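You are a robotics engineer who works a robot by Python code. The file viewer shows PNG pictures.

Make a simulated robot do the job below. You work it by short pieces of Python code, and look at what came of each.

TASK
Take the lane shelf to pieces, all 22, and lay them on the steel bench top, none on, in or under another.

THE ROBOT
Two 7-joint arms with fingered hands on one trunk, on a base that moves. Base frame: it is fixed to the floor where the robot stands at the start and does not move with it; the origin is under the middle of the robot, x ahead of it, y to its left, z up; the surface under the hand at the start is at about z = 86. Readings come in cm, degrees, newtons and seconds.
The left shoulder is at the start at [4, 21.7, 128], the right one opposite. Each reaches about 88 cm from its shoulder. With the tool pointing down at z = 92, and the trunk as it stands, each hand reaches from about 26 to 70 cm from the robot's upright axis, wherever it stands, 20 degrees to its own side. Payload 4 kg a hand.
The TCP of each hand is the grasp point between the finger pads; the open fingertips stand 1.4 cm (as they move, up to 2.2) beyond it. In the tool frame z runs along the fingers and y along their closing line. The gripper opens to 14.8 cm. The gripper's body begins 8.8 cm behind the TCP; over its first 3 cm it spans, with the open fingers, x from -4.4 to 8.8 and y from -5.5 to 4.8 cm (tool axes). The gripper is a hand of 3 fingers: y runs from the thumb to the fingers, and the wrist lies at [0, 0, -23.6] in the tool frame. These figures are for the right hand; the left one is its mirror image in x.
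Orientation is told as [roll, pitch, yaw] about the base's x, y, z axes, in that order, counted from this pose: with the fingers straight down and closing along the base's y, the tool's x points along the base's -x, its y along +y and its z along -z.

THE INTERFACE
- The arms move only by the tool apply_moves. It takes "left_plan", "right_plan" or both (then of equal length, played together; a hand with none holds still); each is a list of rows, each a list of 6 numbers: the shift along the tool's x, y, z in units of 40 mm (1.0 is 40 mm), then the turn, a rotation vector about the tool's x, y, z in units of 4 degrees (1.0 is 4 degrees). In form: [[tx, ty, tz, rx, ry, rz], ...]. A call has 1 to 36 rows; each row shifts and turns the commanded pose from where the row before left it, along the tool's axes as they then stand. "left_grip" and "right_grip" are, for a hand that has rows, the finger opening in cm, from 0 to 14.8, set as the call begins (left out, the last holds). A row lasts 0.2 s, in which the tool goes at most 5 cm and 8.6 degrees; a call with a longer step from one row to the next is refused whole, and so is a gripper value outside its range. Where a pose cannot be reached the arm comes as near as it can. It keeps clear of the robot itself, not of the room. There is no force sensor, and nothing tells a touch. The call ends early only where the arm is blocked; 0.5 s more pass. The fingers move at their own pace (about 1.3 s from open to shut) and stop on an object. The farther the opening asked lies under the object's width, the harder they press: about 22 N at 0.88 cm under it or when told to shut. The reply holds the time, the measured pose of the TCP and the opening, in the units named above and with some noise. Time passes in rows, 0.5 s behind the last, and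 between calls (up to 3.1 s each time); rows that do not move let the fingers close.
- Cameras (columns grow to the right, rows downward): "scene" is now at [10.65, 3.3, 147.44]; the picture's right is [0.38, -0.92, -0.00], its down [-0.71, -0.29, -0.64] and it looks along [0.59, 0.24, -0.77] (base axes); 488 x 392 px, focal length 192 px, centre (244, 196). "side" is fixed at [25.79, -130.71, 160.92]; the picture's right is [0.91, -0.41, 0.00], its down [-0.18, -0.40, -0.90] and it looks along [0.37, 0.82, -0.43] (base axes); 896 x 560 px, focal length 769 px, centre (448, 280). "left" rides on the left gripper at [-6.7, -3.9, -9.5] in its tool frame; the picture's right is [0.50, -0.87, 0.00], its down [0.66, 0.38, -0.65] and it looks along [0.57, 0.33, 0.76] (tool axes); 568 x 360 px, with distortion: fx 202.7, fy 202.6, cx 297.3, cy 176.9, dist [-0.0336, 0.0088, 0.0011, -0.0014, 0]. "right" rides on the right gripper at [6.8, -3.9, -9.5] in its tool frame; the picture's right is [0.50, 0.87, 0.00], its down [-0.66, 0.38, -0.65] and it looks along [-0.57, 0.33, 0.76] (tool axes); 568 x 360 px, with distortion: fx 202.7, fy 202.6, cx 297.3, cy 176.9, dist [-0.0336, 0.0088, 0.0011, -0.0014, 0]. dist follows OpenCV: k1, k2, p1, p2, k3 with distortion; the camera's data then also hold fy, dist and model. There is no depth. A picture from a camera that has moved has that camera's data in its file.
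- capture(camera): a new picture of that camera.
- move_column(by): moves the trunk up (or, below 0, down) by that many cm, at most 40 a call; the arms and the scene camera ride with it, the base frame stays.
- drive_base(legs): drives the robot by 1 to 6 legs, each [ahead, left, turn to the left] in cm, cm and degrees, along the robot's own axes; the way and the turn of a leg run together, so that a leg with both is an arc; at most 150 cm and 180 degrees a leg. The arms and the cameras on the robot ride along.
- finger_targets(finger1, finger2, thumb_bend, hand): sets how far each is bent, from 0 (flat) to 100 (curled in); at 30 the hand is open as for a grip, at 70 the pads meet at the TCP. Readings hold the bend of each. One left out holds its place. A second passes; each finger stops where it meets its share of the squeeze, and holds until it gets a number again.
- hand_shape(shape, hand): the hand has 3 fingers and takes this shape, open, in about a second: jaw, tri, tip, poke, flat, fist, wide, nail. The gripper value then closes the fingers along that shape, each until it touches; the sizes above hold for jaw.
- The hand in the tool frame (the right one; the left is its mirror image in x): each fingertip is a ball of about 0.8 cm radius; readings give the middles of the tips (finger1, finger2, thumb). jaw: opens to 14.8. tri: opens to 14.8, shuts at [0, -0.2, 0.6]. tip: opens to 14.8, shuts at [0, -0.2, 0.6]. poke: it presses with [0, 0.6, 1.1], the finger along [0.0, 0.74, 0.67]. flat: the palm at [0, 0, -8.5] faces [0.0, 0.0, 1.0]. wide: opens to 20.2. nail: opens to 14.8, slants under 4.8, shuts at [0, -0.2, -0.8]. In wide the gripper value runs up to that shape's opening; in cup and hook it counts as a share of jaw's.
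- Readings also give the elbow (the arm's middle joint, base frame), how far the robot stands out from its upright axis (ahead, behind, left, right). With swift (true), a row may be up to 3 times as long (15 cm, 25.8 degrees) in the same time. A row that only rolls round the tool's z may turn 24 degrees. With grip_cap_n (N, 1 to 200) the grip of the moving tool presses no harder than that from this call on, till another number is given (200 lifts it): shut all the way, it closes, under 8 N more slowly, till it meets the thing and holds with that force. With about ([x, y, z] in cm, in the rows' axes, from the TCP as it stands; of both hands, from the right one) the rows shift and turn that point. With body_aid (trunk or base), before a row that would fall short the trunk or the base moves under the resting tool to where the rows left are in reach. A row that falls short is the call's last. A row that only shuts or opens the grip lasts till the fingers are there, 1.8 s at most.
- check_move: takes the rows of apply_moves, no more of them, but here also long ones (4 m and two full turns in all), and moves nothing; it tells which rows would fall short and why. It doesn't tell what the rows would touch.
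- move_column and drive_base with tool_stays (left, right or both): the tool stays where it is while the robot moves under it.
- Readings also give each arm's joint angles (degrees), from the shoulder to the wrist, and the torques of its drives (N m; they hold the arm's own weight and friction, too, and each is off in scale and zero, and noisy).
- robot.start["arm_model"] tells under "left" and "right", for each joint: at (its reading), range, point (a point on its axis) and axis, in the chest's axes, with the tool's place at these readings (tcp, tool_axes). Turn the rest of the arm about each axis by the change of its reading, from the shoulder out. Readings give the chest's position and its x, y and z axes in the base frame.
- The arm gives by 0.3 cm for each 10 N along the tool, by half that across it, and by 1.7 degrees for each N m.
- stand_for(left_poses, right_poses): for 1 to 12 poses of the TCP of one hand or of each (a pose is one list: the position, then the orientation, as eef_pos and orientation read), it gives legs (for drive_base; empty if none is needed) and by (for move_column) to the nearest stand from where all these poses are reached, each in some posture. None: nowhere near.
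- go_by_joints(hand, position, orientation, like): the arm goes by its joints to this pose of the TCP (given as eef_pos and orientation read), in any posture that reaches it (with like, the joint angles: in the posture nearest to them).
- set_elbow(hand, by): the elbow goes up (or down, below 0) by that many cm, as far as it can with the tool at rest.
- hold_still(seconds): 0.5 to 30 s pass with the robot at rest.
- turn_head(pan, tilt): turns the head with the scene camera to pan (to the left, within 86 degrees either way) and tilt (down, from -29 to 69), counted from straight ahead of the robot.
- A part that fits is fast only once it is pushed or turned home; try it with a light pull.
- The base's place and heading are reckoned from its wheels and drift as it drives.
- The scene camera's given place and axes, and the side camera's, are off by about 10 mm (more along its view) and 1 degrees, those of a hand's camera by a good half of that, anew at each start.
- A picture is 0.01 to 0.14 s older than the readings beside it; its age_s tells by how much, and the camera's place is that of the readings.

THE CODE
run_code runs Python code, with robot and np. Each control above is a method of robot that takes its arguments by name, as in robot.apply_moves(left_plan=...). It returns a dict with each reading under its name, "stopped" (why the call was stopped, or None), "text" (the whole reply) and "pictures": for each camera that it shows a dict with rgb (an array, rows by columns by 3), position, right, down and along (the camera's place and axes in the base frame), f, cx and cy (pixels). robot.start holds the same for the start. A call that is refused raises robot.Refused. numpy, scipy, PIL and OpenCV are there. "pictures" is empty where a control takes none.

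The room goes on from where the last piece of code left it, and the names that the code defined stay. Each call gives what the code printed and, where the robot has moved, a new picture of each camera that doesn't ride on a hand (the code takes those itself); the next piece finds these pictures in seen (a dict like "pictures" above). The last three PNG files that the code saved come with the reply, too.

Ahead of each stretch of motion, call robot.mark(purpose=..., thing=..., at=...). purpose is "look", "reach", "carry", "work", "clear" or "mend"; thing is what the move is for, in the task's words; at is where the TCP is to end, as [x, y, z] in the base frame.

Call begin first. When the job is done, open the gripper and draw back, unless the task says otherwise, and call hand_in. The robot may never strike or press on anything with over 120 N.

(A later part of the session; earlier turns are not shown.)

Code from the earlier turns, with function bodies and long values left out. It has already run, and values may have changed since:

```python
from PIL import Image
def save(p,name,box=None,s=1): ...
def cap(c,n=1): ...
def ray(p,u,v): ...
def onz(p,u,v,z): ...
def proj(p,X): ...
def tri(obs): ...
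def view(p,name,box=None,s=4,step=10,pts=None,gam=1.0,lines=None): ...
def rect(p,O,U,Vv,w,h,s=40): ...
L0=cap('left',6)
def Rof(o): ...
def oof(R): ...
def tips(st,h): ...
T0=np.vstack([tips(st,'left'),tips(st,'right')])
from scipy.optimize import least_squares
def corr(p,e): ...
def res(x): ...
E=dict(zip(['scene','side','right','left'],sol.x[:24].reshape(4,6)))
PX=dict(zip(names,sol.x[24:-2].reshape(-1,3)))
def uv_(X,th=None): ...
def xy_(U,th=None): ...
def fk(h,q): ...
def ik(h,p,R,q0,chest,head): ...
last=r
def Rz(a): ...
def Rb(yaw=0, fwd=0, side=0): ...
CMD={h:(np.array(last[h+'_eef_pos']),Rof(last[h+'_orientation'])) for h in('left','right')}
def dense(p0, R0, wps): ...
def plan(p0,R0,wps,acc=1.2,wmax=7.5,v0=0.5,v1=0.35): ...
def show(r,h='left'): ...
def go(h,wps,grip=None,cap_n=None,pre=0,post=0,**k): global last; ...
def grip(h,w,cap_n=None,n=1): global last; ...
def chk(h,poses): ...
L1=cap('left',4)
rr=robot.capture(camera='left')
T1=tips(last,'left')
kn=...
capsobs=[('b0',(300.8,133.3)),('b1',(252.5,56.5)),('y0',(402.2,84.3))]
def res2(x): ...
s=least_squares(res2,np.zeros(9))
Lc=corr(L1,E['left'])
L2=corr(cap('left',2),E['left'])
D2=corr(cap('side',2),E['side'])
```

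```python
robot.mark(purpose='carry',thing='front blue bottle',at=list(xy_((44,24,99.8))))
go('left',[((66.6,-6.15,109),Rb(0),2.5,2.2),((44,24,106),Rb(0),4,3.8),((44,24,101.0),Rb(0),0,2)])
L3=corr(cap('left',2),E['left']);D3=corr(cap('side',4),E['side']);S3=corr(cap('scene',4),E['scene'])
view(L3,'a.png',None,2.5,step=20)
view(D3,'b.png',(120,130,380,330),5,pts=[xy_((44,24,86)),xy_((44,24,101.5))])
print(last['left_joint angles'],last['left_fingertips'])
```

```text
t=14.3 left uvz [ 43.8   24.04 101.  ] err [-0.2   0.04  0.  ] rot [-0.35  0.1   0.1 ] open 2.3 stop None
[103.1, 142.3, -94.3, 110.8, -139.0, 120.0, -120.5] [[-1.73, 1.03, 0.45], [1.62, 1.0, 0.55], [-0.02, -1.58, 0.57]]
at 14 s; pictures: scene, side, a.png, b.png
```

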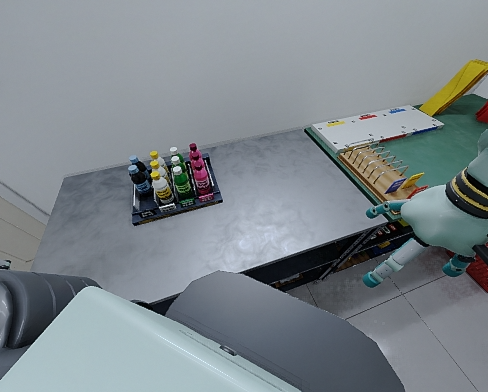

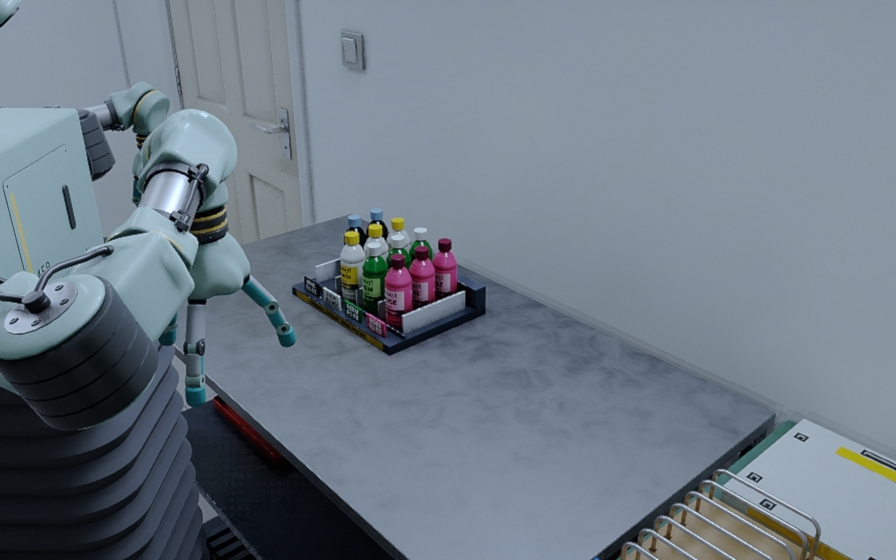

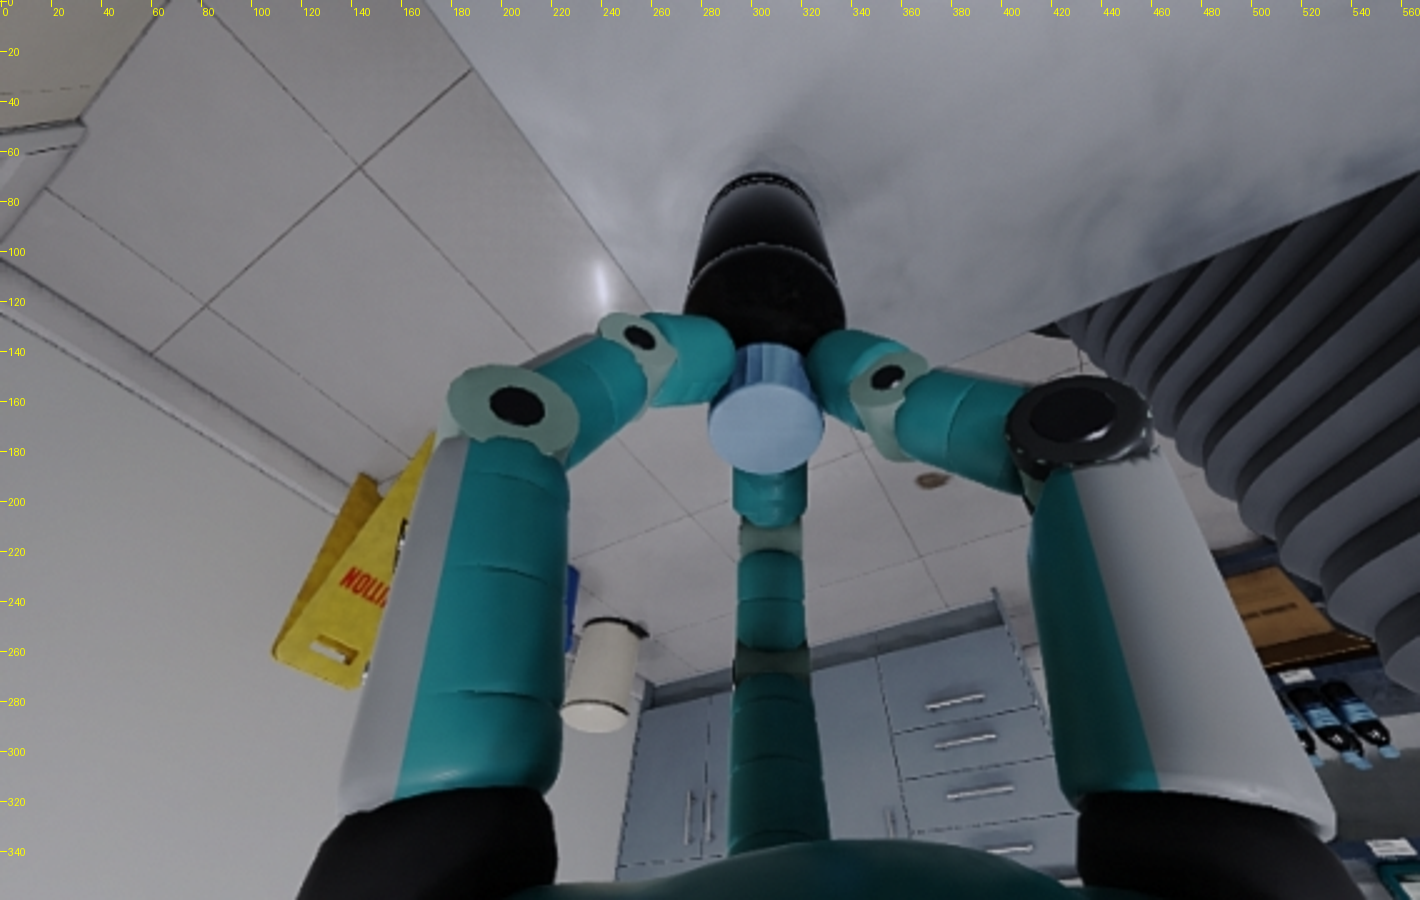

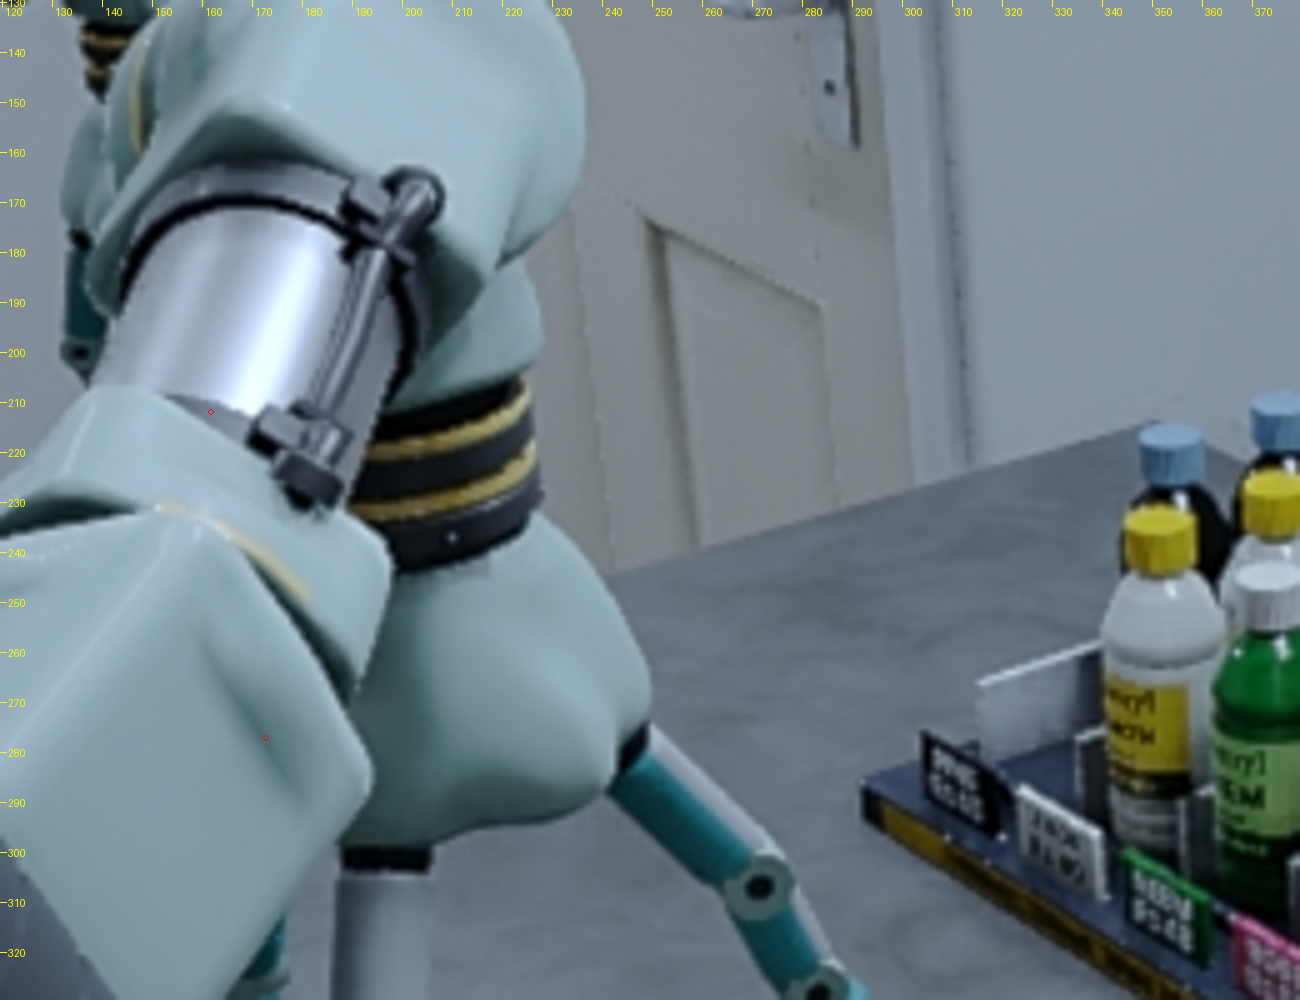

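```python
go('left',[((44,24,99.75),Rb(0),0,0.8)])
print(last['left_joint torques'],last['left_fingertips'])
La=corr(cap('left',2),E['left'])
robot.mark(purpose='clear',thing='front blue bottle',at=list(xy_((44,24,104))))
grip('left',4.8)
Lb=corr(cap('left',2),E['left'])
def side_by(ps,box,name,s=3,gam=1):
    ims=[Image.fromarray((255*(p['rgb']/255.)**gam).astype(np.uint8)).crop(box) for p in ps]
    W,H=ims[0].size; o=Image.new('RGB',(W*len(ims),H))
    for i,im in enumerate(ims): o.paste(im,(i*W,0))
    o.resize((int(o.width*s),int(o.height*s)),Image.BICUBIC).save(name)
side_by([L3,La,Lb],(250,40,360,220),'a.png',4)
```

```text
t=15.0 left uvz [43.84 24.08 99.87] err [-0.16  0.08  0.12] rot [-0.25  0.13  0.1 ] open 2.3 stop None
[-8.8, -3.14, 4.41, 0.76, -0.36, 0.05, -0.24] [[-1.73, 1.03, 0.45], [1.62, 1.0, 0.55], [-0.02, -1.58, 0.57]]
t=16.2 left uvz [43.83 24.12 99.84] err [-0.17  0.12  0.09] rot [-0.22  0.04  0.1 ] open 4.79 stop None
   tips [[-2.67, 1.6, 0.61], [2.67, 1.48, 0.55], [-0.01, -3.13, 0.63]] bend [57.0, 58.0, 57.0]
at 16 s; pictures: scene, side, a.png
```

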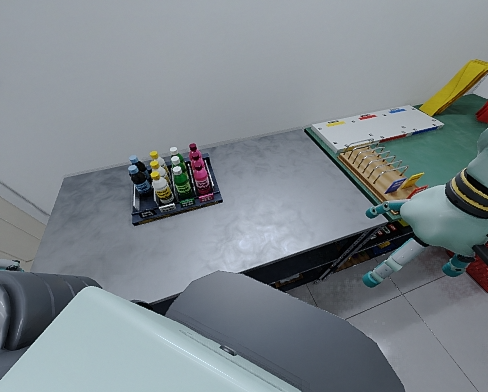

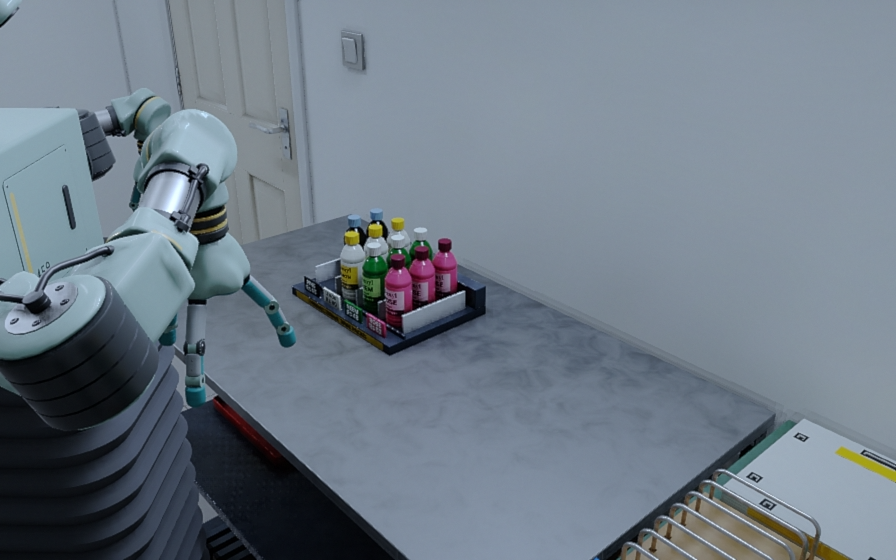

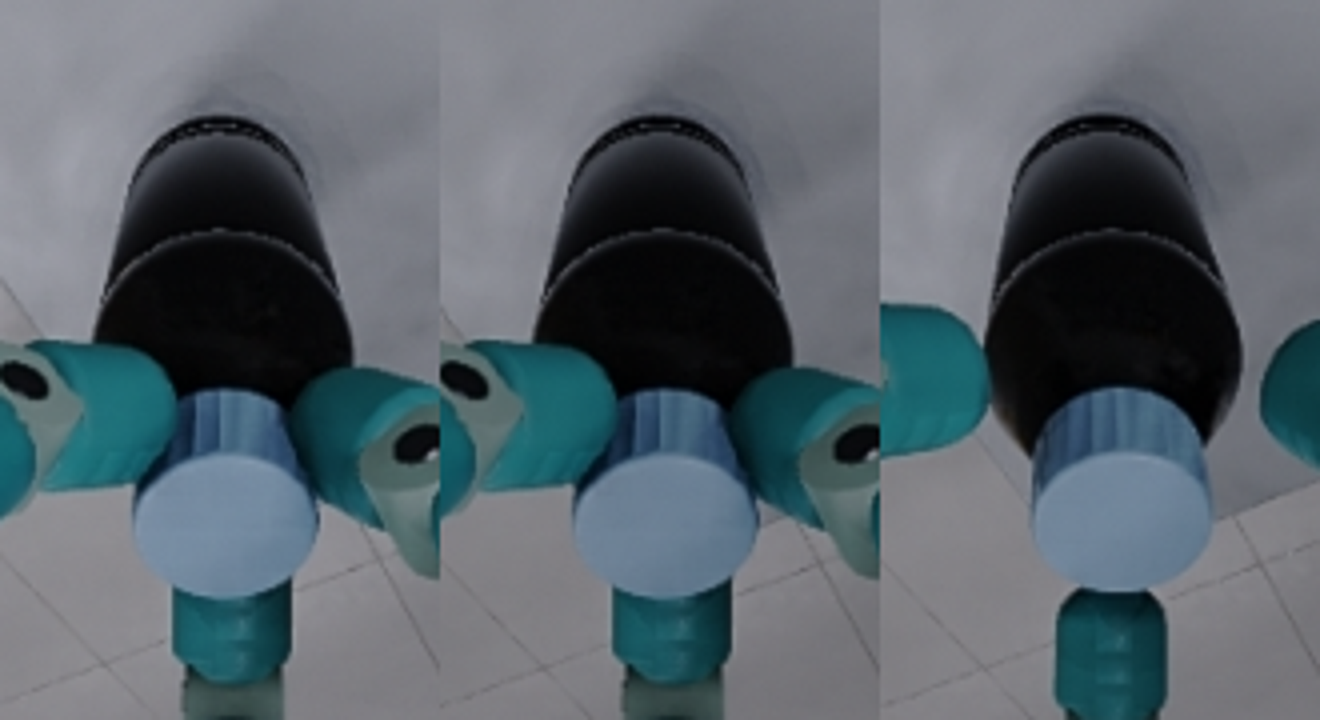

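```python
COL={'b':'blue','y':'yellow-capped','g':'green','p':'pink'};ROWN=['front','middle','back']
OFF=np.array([0.0,0.25]); PICS={}; PLACED={'b0':(44,24)}
def bottle(k,dest,via=None):
    U=uv_(PX[k]); u,v=U[:2]+OFF; nm=f'{ROWN[int(k[1])]} {COL[k[0]]} bottle'
    c=uv_(CMD['left'][0])
    robot.mark(purpose='reach',thing=nm,at=[float(x) for x in xy_((u,v,101.5))])
    go('left',[((c[0],c[1],105),Rb(0),2.2,2.2),((u,v,106),Rb(0),2.4,4.6),((u,v,101.5),Rb(0),0,1.8)])
    PICS[k+'a']=corr(cap('left'),E['left'])
    r=grip('left',0,cap_n=20)
    assert 2.0<r['left_opening']<2.8
    PICS[k+'b']=corr(cap('left'),E['left'])
    robot.mark(purpose='carry',thing=nm,at=[float(x) for x in xy_((*dest,99.75))])
    w=[((u-0.3,v,109),Rb(0),2.5,2.2)]
    if via: w.append(((*via,108),Rb(0),8,3.8))
    w+=[((*dest,106),Rb(0),3.5,3.8),((*dest,99.75),Rb(0),0,1.8)]
    r=go('left',w,v1=0.2)
    assert 2.0<r['left_opening']<2.8
    PICS[k+'c']=corr(cap('left'),E['left'])
    robot.mark(purpose='clear',thing=nm,at=[float(x) for x in xy_((*dest,105))])
    grip('left',4.8)
    PICS[k+'d']=corr(cap('left'),E['left']); PLACED[k]=dest
def sheet(ks,name,box=(200,20,420,230),s=1.6):
    W,H=box[2]-box[0],box[3]-box[1]; o=Image.new('RGB',(W*4,H*len(ks)))
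    for j,k in enumerate(ks):
        for i,c in enumerate('abcd'):
            if k+c in PICS: o.paste(Image.fromarray(PICS[k+c]['rgb']).crop(box),(i*W,j*H))
    o.resize((int(o.width*s),int(o.height*s)),Image.BICUBIC).save(name)
bottle('b1',(44,16.5))
bottle('b2',(44,9))
sheet(['b1','b2'],'a.png')
view(PICS['b2a'],'b.png',None,2.5,step=20,gam=0.6)
```

```text
t=19.7 left uvz [ 72.52  -6.24 101.71] err [-0.08 -0.01  0.21] rot [-0.25  0.13  0.1 ] open 4.89 stop None
t=21.6 left uvz [ 72.52  -6.21 101.66] err [-0.08  0.02  0.16] rot [-0.25  0.13  0.1 ] open 2.33 stop None
   tips [[-1.88, 1.13, 0.46], [1.52, 0.87, 0.47], [0.02, -1.52, 0.54]] bend [63.0, 66.0, 65.0]
t=25.7 left uvz [43.91 16.45 99.9 ] err [-0.09 -0.05  0.15] rot [-0.25  0.13  0.1 ] open 2.31 stop None
t=27.0 left uvz [43.71 16.48 99.91] err [-0.29 -0.02  0.16] rot [-0.22  0.04  0.1 ] open 4.78 stop None
   tips [[-2.81, 1.61, 0.52], [2.71, 1.55, 0.62], [-0.04, -3.18, 0.63]] bend [57.0, 57.0, 57.0]
t=30.7 left uvz [ 78.39  -6.15 101.63] err [-0.06  0.01  0.13] rot [-0.22  0.04  0.1 ] open 4.86 stop None
t=32.3 left uvz [ 78.34  -6.19 101.54] err [-0.1  -0.02  0.04] rot [-0.25  0.13  0.1 ] open 2.31 stop None
   tips [[-1.89, 1.14, 0.47], [1.49, 0.78, 0.52], [-0.01, -1.64, 0.49]] bend [63.0, 65.0, 64.0]
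t=36.5 left uvz [43.83  8.74 99.83] err [-0.17 -0.26  0.08] rot [-0.25  0.13  0.1 ] open 2.32 stop None
t=37.7 left uvz [43.99  8.81 99.84] err [-0.01 -0.19  0.09] rot [-0.22  0.04  0.1 ] open 4.87 stop None
   tips [[-2.74, 1.59, 0.58], [2.7, 1.56, 0.63], [0.01, -3.21, 0.52]] bend [57.0, 58.0, 57.0]
at 38 s; pictures: scene, side, a.png, b.png
```

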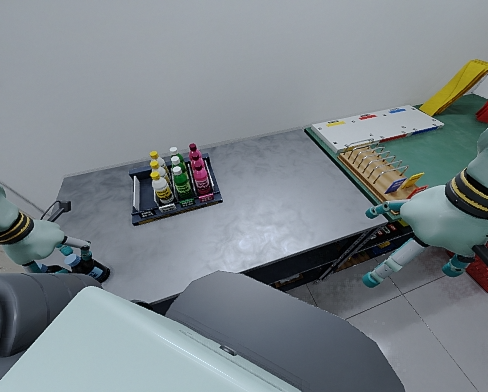

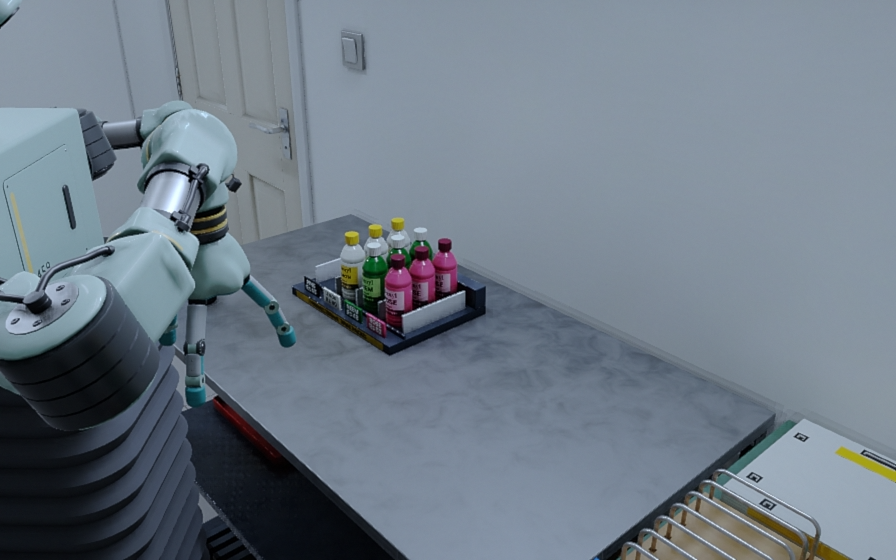

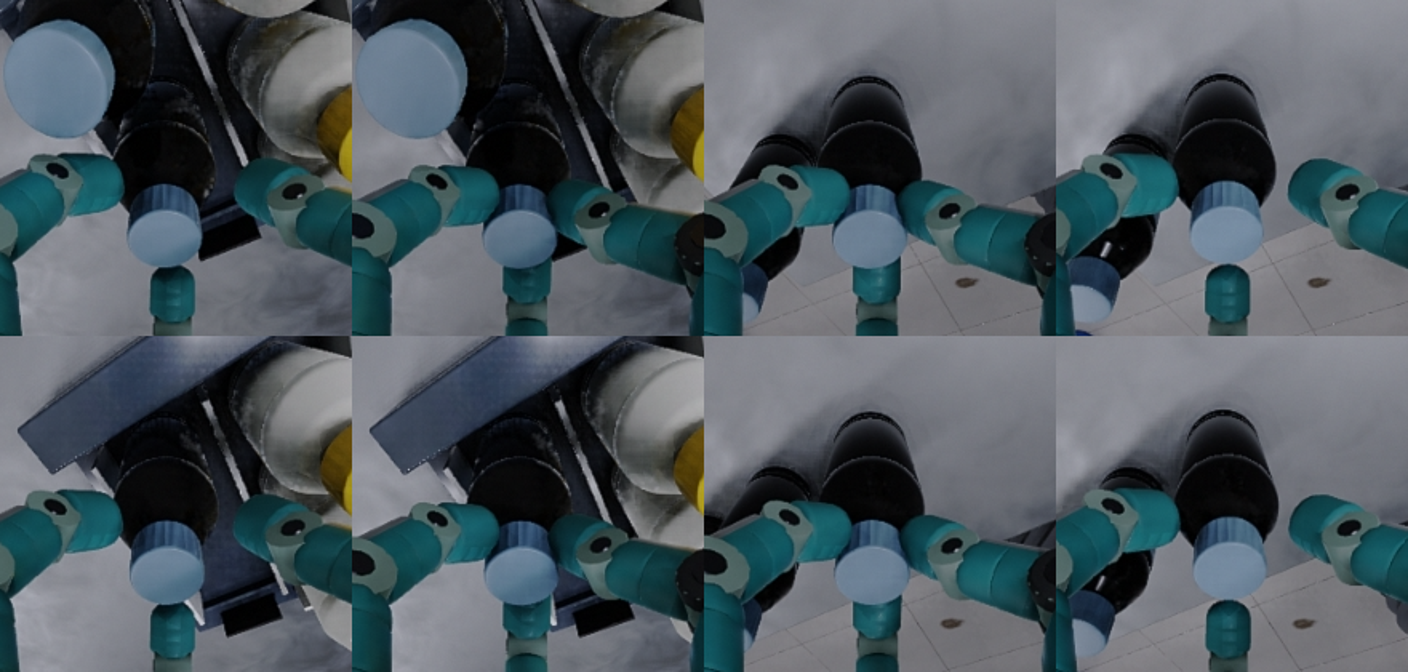

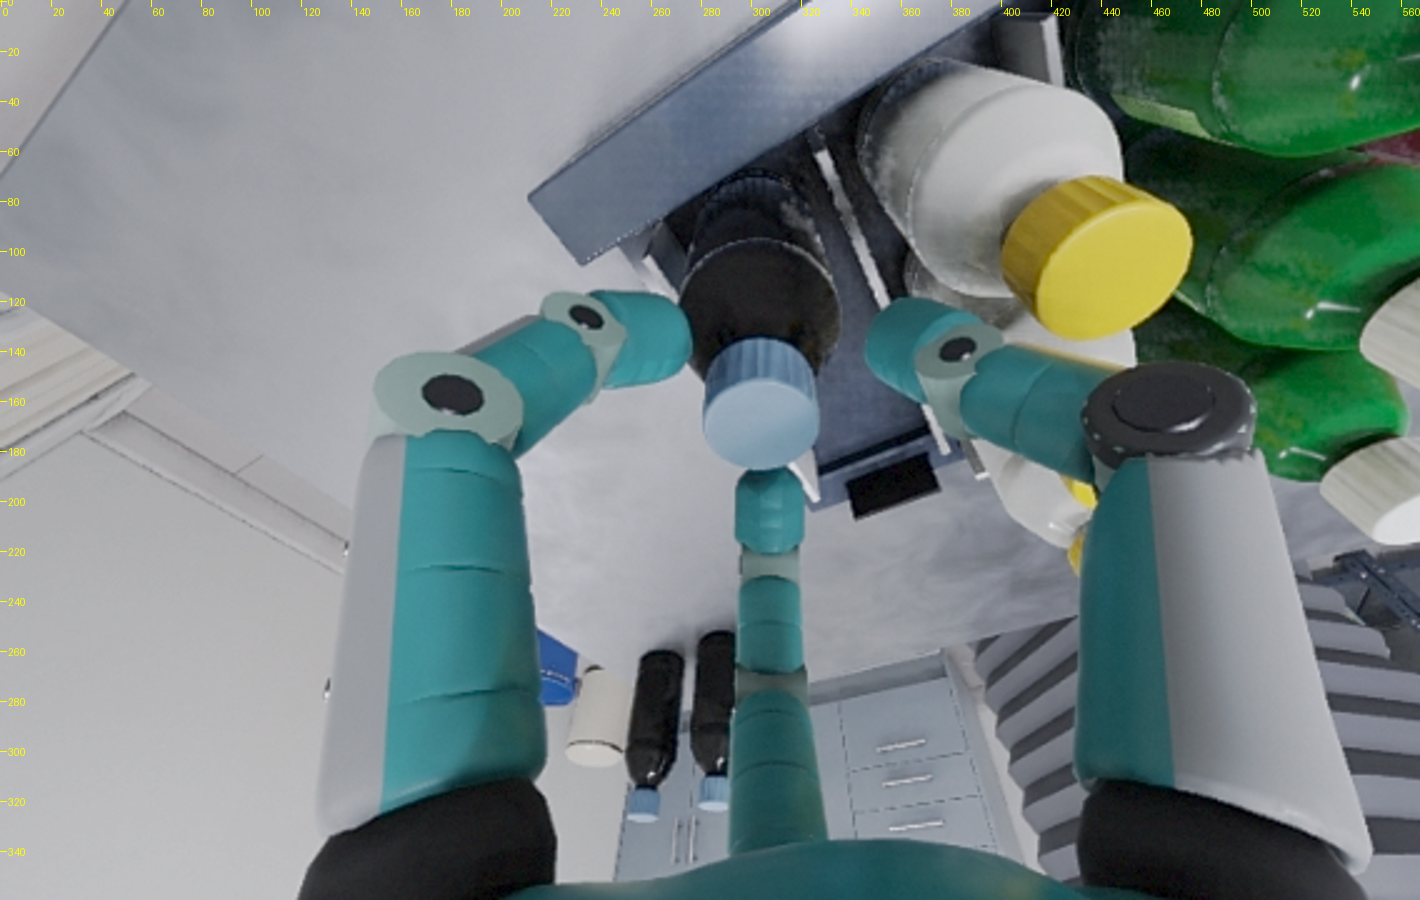

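```python
OFF=np.array([0.08,0.3])
import inspect
def bottle(k,dest,via=None):
    U=uv_(PX[k]); u,v=U[:2]+OFF; nm=f'{ROWN[int(k[1])]} {COL[k[0]]} bottle'
    c=uv_(CMD['left'][0])
    robot.mark(purpose='reach',thing=nm,at=[float(x) for x in xy_((u,v,101.5))])
    go('left',[((c[0],c[1],105),Rb(0),2.2,2.2),((u,v,106),Rb(0),2.4,4.6),((u,v,101.45),Rb(0),0,1.8)])
    PICS[k+'a']=corr(cap('left'),E['left'])
    r=grip('left',0,cap_n=20)
    assert 2.0<r['left_opening']<2.8
    PICS[k+'b']=corr(cap('left'),E['left'])
    robot.mark(purpose='carry',thing=nm,at=[float(x) for x in xy_((*dest,99.7))])
    w=[((u-0.3,v,109),Rb(0),2.5,2.2)]
    if via: w.append(((*via,108),Rb(0),8,3.8))
    w+=[((*dest,107),Rb(0),4,3.8),((*dest,99.7),Rb(0),0,2.0)]
    r=go('left',w,v1=0.2)
    assert 2.0<r['left_opening']<2.8
    PICS[k+'c']=corr(cap('left'),E['left'])
    robot.mark(purpose='clear',thing=nm,at=[float(x) for x in xy_((*dest,105))])
    grip('left',4.8)
    PICS[k+'d']=corr(cap('left'),E['left']); PLACED[k]=dest
bottle('y0',(52,24));bottle('y1',(52,16.5));bottle('y2',(52,9))
sheet(['y0','y1','y2'],'a.png')
view(PICS['y2a'],'b.png',None,2.5,step=20,gam=0.6)
view(cap('side',6),'c.png',(280,215,420,340),9,gam=0.6)
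```

```text
t=41.0 left uvz [ 66.69 -13.64 101.54] err [-0.25 -0.15  0.09] rot [-0.25  0.13  0.1 ] open 4.92 stop None
t=42.7 left uvz [ 66.79 -13.44 101.55] err [-0.15  0.05  0.1 ] rot [-0.25  0.13  0.1 ] open 2.34 stop None
   tips [[-1.68, 1.01, 0.5], [1.62, 0.93, 0.47], [-0.02, -1.72, 0.56]] bend [64.0, 65.0, 64.0]
t=47.1 left uvz [51.95 23.94 99.79] err [-0.05 -0.06  0.09] rot [ 0.22 -0.04  0.1 ] open 2.34 stop None
t=48.3 left uvz [51.93 23.98 99.8 ] err [-0.07 -0.02  0.1 ] rot [ 0.22 -0.04  0.1 ] open 4.82 stop None
   tips [[-2.8, 1.69, 0.55], [2.66, 1.59, 0.63], [0.06, -3.04, 0.56]] bend [57.0, 58.0, 57.0]
t=52.2 left uvz [ 72.75 -13.5  101.64] err [-0.08 -0.03  0.19] rot [ 0.22 -0.04  0.1 ] open 4.89 stop None
t=54.0 left uvz [ 72.9  -13.49 101.5 ] err [ 0.07 -0.02  0.05] rot [ 0.22 -0.04  0.1 ] open 2.29 stop None
   tips [[-1.66, 0.9, 0.45], [1.7, 0.91, 0.67], [0.02, -1.65, 0.46]] bend [64.0, 64.0, 64.0]
t=58.1 left uvz [51.9  16.39 99.71] err [-0.1  -0.11  0.01] rot [-0.1  -0.03 -0.  ] open 2.36 stop None
t=59.4 left uvz [51.91 16.36 99.82] err [-0.09 -0.14  0.12] rot [-0.07 -0.13 -0.  ] open 4.72 stop None
   tips [[-2.81, 1.48, 0.62], [2.68, 1.62, 0.54], [-0.01, -3.2, 0.56]] bend [57.0, 57.0, 57.0]
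t=63.1 left uvz [ 78.44 -13.39 101.52] err [-0.12  0.01  0.07] rot [-0.1  -0.03 -0.  ] open 4.77 stop None
t=64.6 left uvz [ 78.42 -13.44 101.48] err [-0.14 -0.04  0.03] rot [-0.07 -0.13 -0.  ] open 2.25 stop None
   tips [[-1.73, 1.14, 0.51], [1.63, 0.84, 0.47], [-0.06, -1.55, 0.47]] bend [63.0, 65.0, 65.0]
t=68.7 left uvz [51.77  8.99 99.78] err [-0.23 -0.01  0.08] rot [-0.07 -0.13 -0.  ] open 2.25 stop None
t=69.9 left uvz [51.85  8.97 99.74] err [-0.15 -0.03  0.04] rot [-0.07 -0.13 -0.  ] open 4.86 stop None
   tips [[-2.81, 1.63, 0.65], [2.75, 1.63, 0.55], [-0.01, -3.2, 0.56]] bend [57.0, 57.0, 57.0]
at 70 s; pictures: scene, side, a.png, b.png, c.png
```

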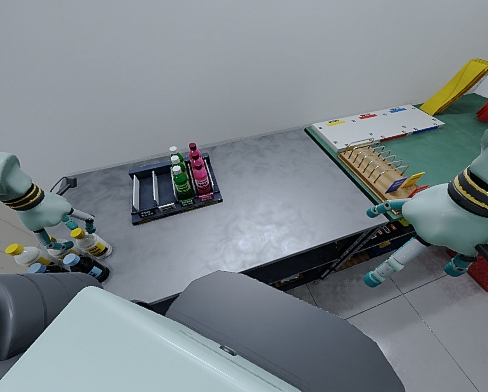

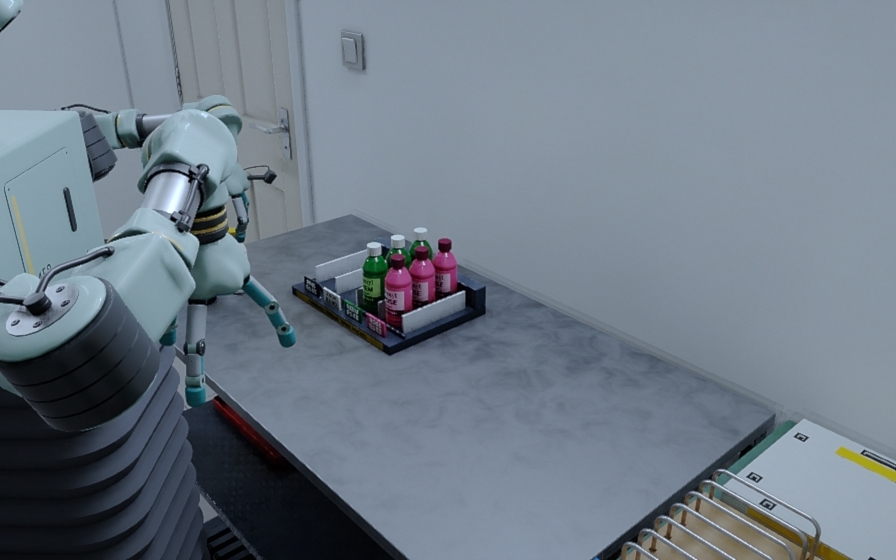

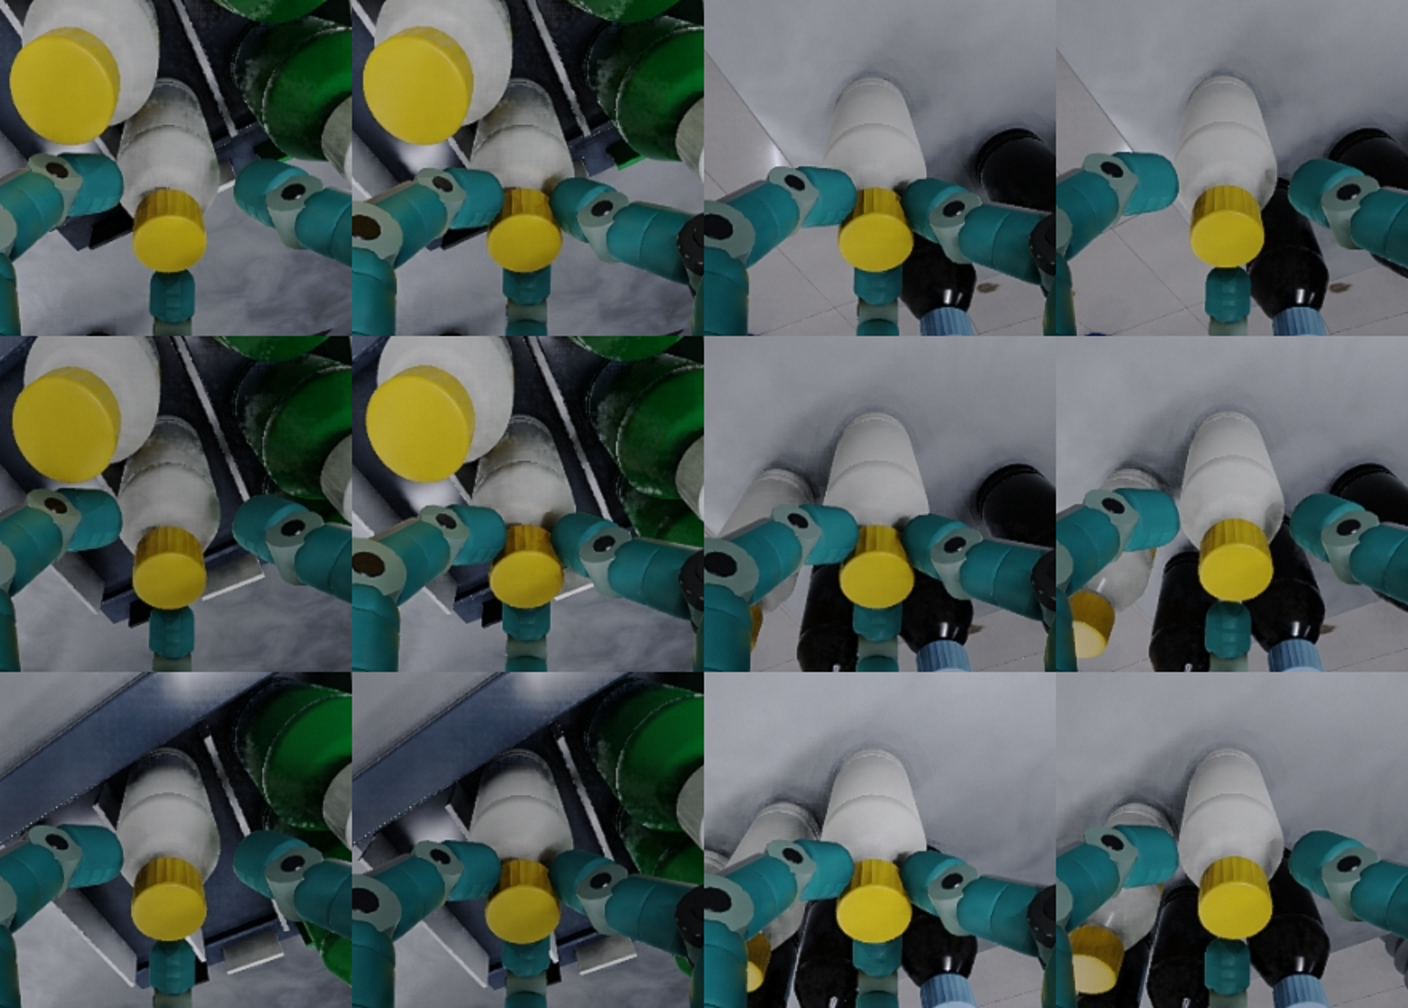

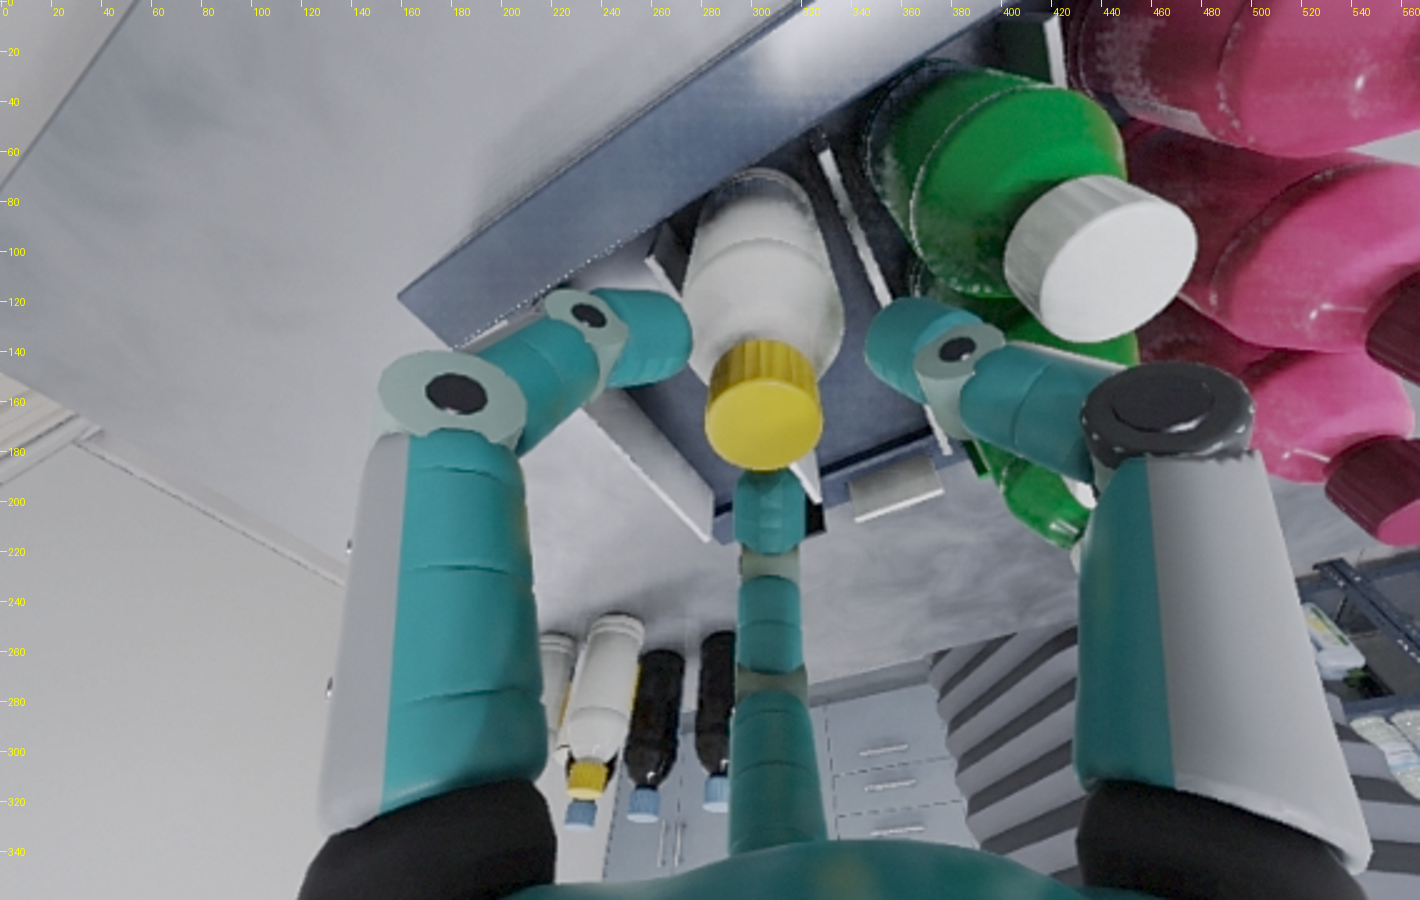

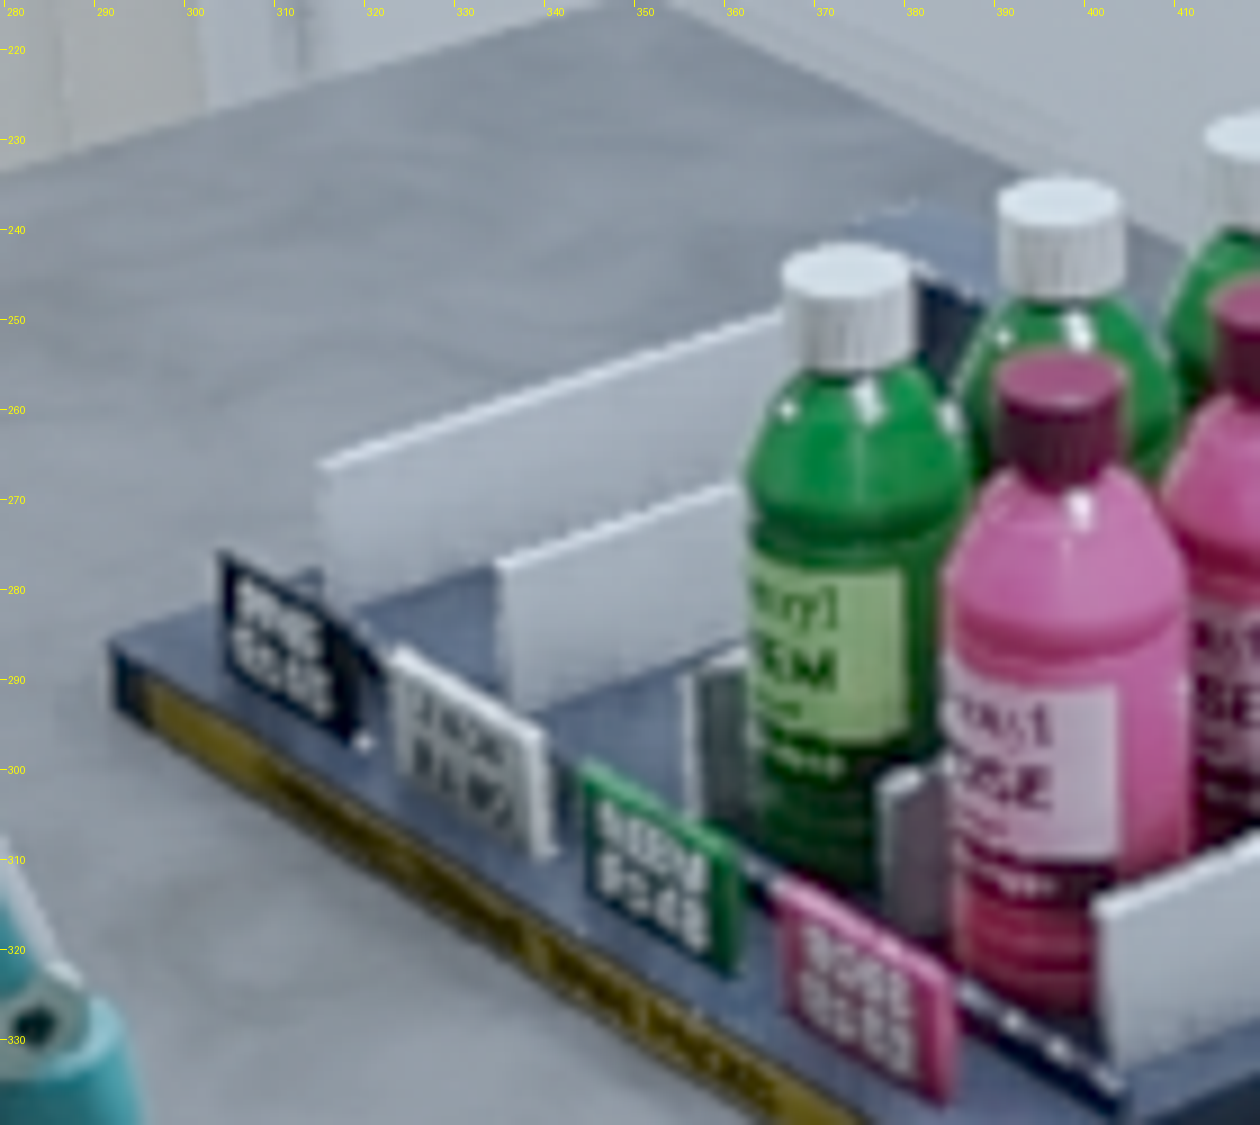

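```python
bottle('g0',(60,24));bottle('g1',(60,16.5));bottle('g2',(60,9))
sheet(['g0','g1','g2'],'a.png')
view(PICS['g2a'],'b.png',None,2.5,step=20,gam=0.6)
```

```text
t=73.2 left uvz [ 66.65 -20.81 101.62] err [-0.25  0.    0.17] rot [-0.04 -0.22 -0.  ] open 4.85 stop None
t=75.0 left uvz [ 66.83 -20.89 101.67] err [-0.07 -0.08  0.22] rot [-0.04 -0.22 -0.  ] open 2.31 stop None
   tips [[-1.68, 1.04, 0.54], [1.65, 0.96, 0.48], [0.05, -1.68, 0.6]] bend [64.0, 65.0, 64.0]
t=79.8 left uvz [59.94 23.9  99.67] err [-0.06 -0.1  -0.03] rot [-0.1  -0.03  0.1 ] open 2.31 stop None
t=81.2 left uvz [59.98 23.86 99.82] err [-0.02 -0.14  0.12] rot [-0.1  -0.03 -0.  ] open 4.67 stop None
   tips [[-2.68, 1.55, 0.66], [2.68, 1.66, 0.58], [-0.01, -3.18, 0.62]] bend [57.0, 57.0, 57.0]
t=85.1 left uvz [ 72.7  -20.86 101.45] err [-0.09 -0.08  0.  ] rot [-0.1  -0.03 -0.  ] open 4.72 stop None
t=86.7 left uvz [ 72.65 -20.77 101.57] err [-0.14  0.01  0.12] rot [-0.1  -0.03 -0.  ] open 2.24 stop None
   tips [[-1.56, 1.02, 0.5], [1.62, 0.95, 0.5], [0.0, -1.86, 0.68]] bend [65.0, 64.0, 64.0]
t=91.1 left uvz [59.82 16.41 99.81] err [-0.18 -0.09  0.11] rot [-0.1  -0.03 -0.  ] open 2.24 stop None
t=92.3 left uvz [59.82 16.36 99.86] err [-0.18 -0.14  0.16] rot [-0.1  -0.03 -0.  ] open 4.88 stop None
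   tips [[-2.83, 1.67, 0.56], [2.87, 1.61, 0.53], [-0.06, -3.07, 0.68]] bend [57.0, 57.0, 57.0]
t=95.9 left uvz [ 78.52 -20.95 101.74] err [-0.05 -0.13  0.29] rot [-0.13  0.07  0.  ] open 4.85 stop None
t=98.5 left uvz [ 78.49 -20.93 101.72] err [-0.08 -0.11  0.27] rot [-0.13  0.07  0.  ] open 2.41 stop None
   tips [[-1.83, 1.03, 0.57], [1.52, 0.8, 0.42], [-0.04, -1.73, 0.51]] bend [63.0, 66.0, 64.0]
t=102.7 left uvz [59.81  8.89 99.87] err [-0.19 -0.11  0.17] rot [-0.07 -0.13  0.2 ] open 2.41 stop None
t=104.6 left uvz [59.93  8.98 99.76] err [-0.07 -0.02  0.06] rot [-0.04 -0.22  0.2 ] open 4.78 stop None
   tips [[-2.64, 1.58, 0.56], [2.83, 1.59, 0.58], [-0.06, -3.18, 0.6]] bend [57.0, 57.0, 57.0]
at 105 s; pictures: scene, side, a.png, b.png
```

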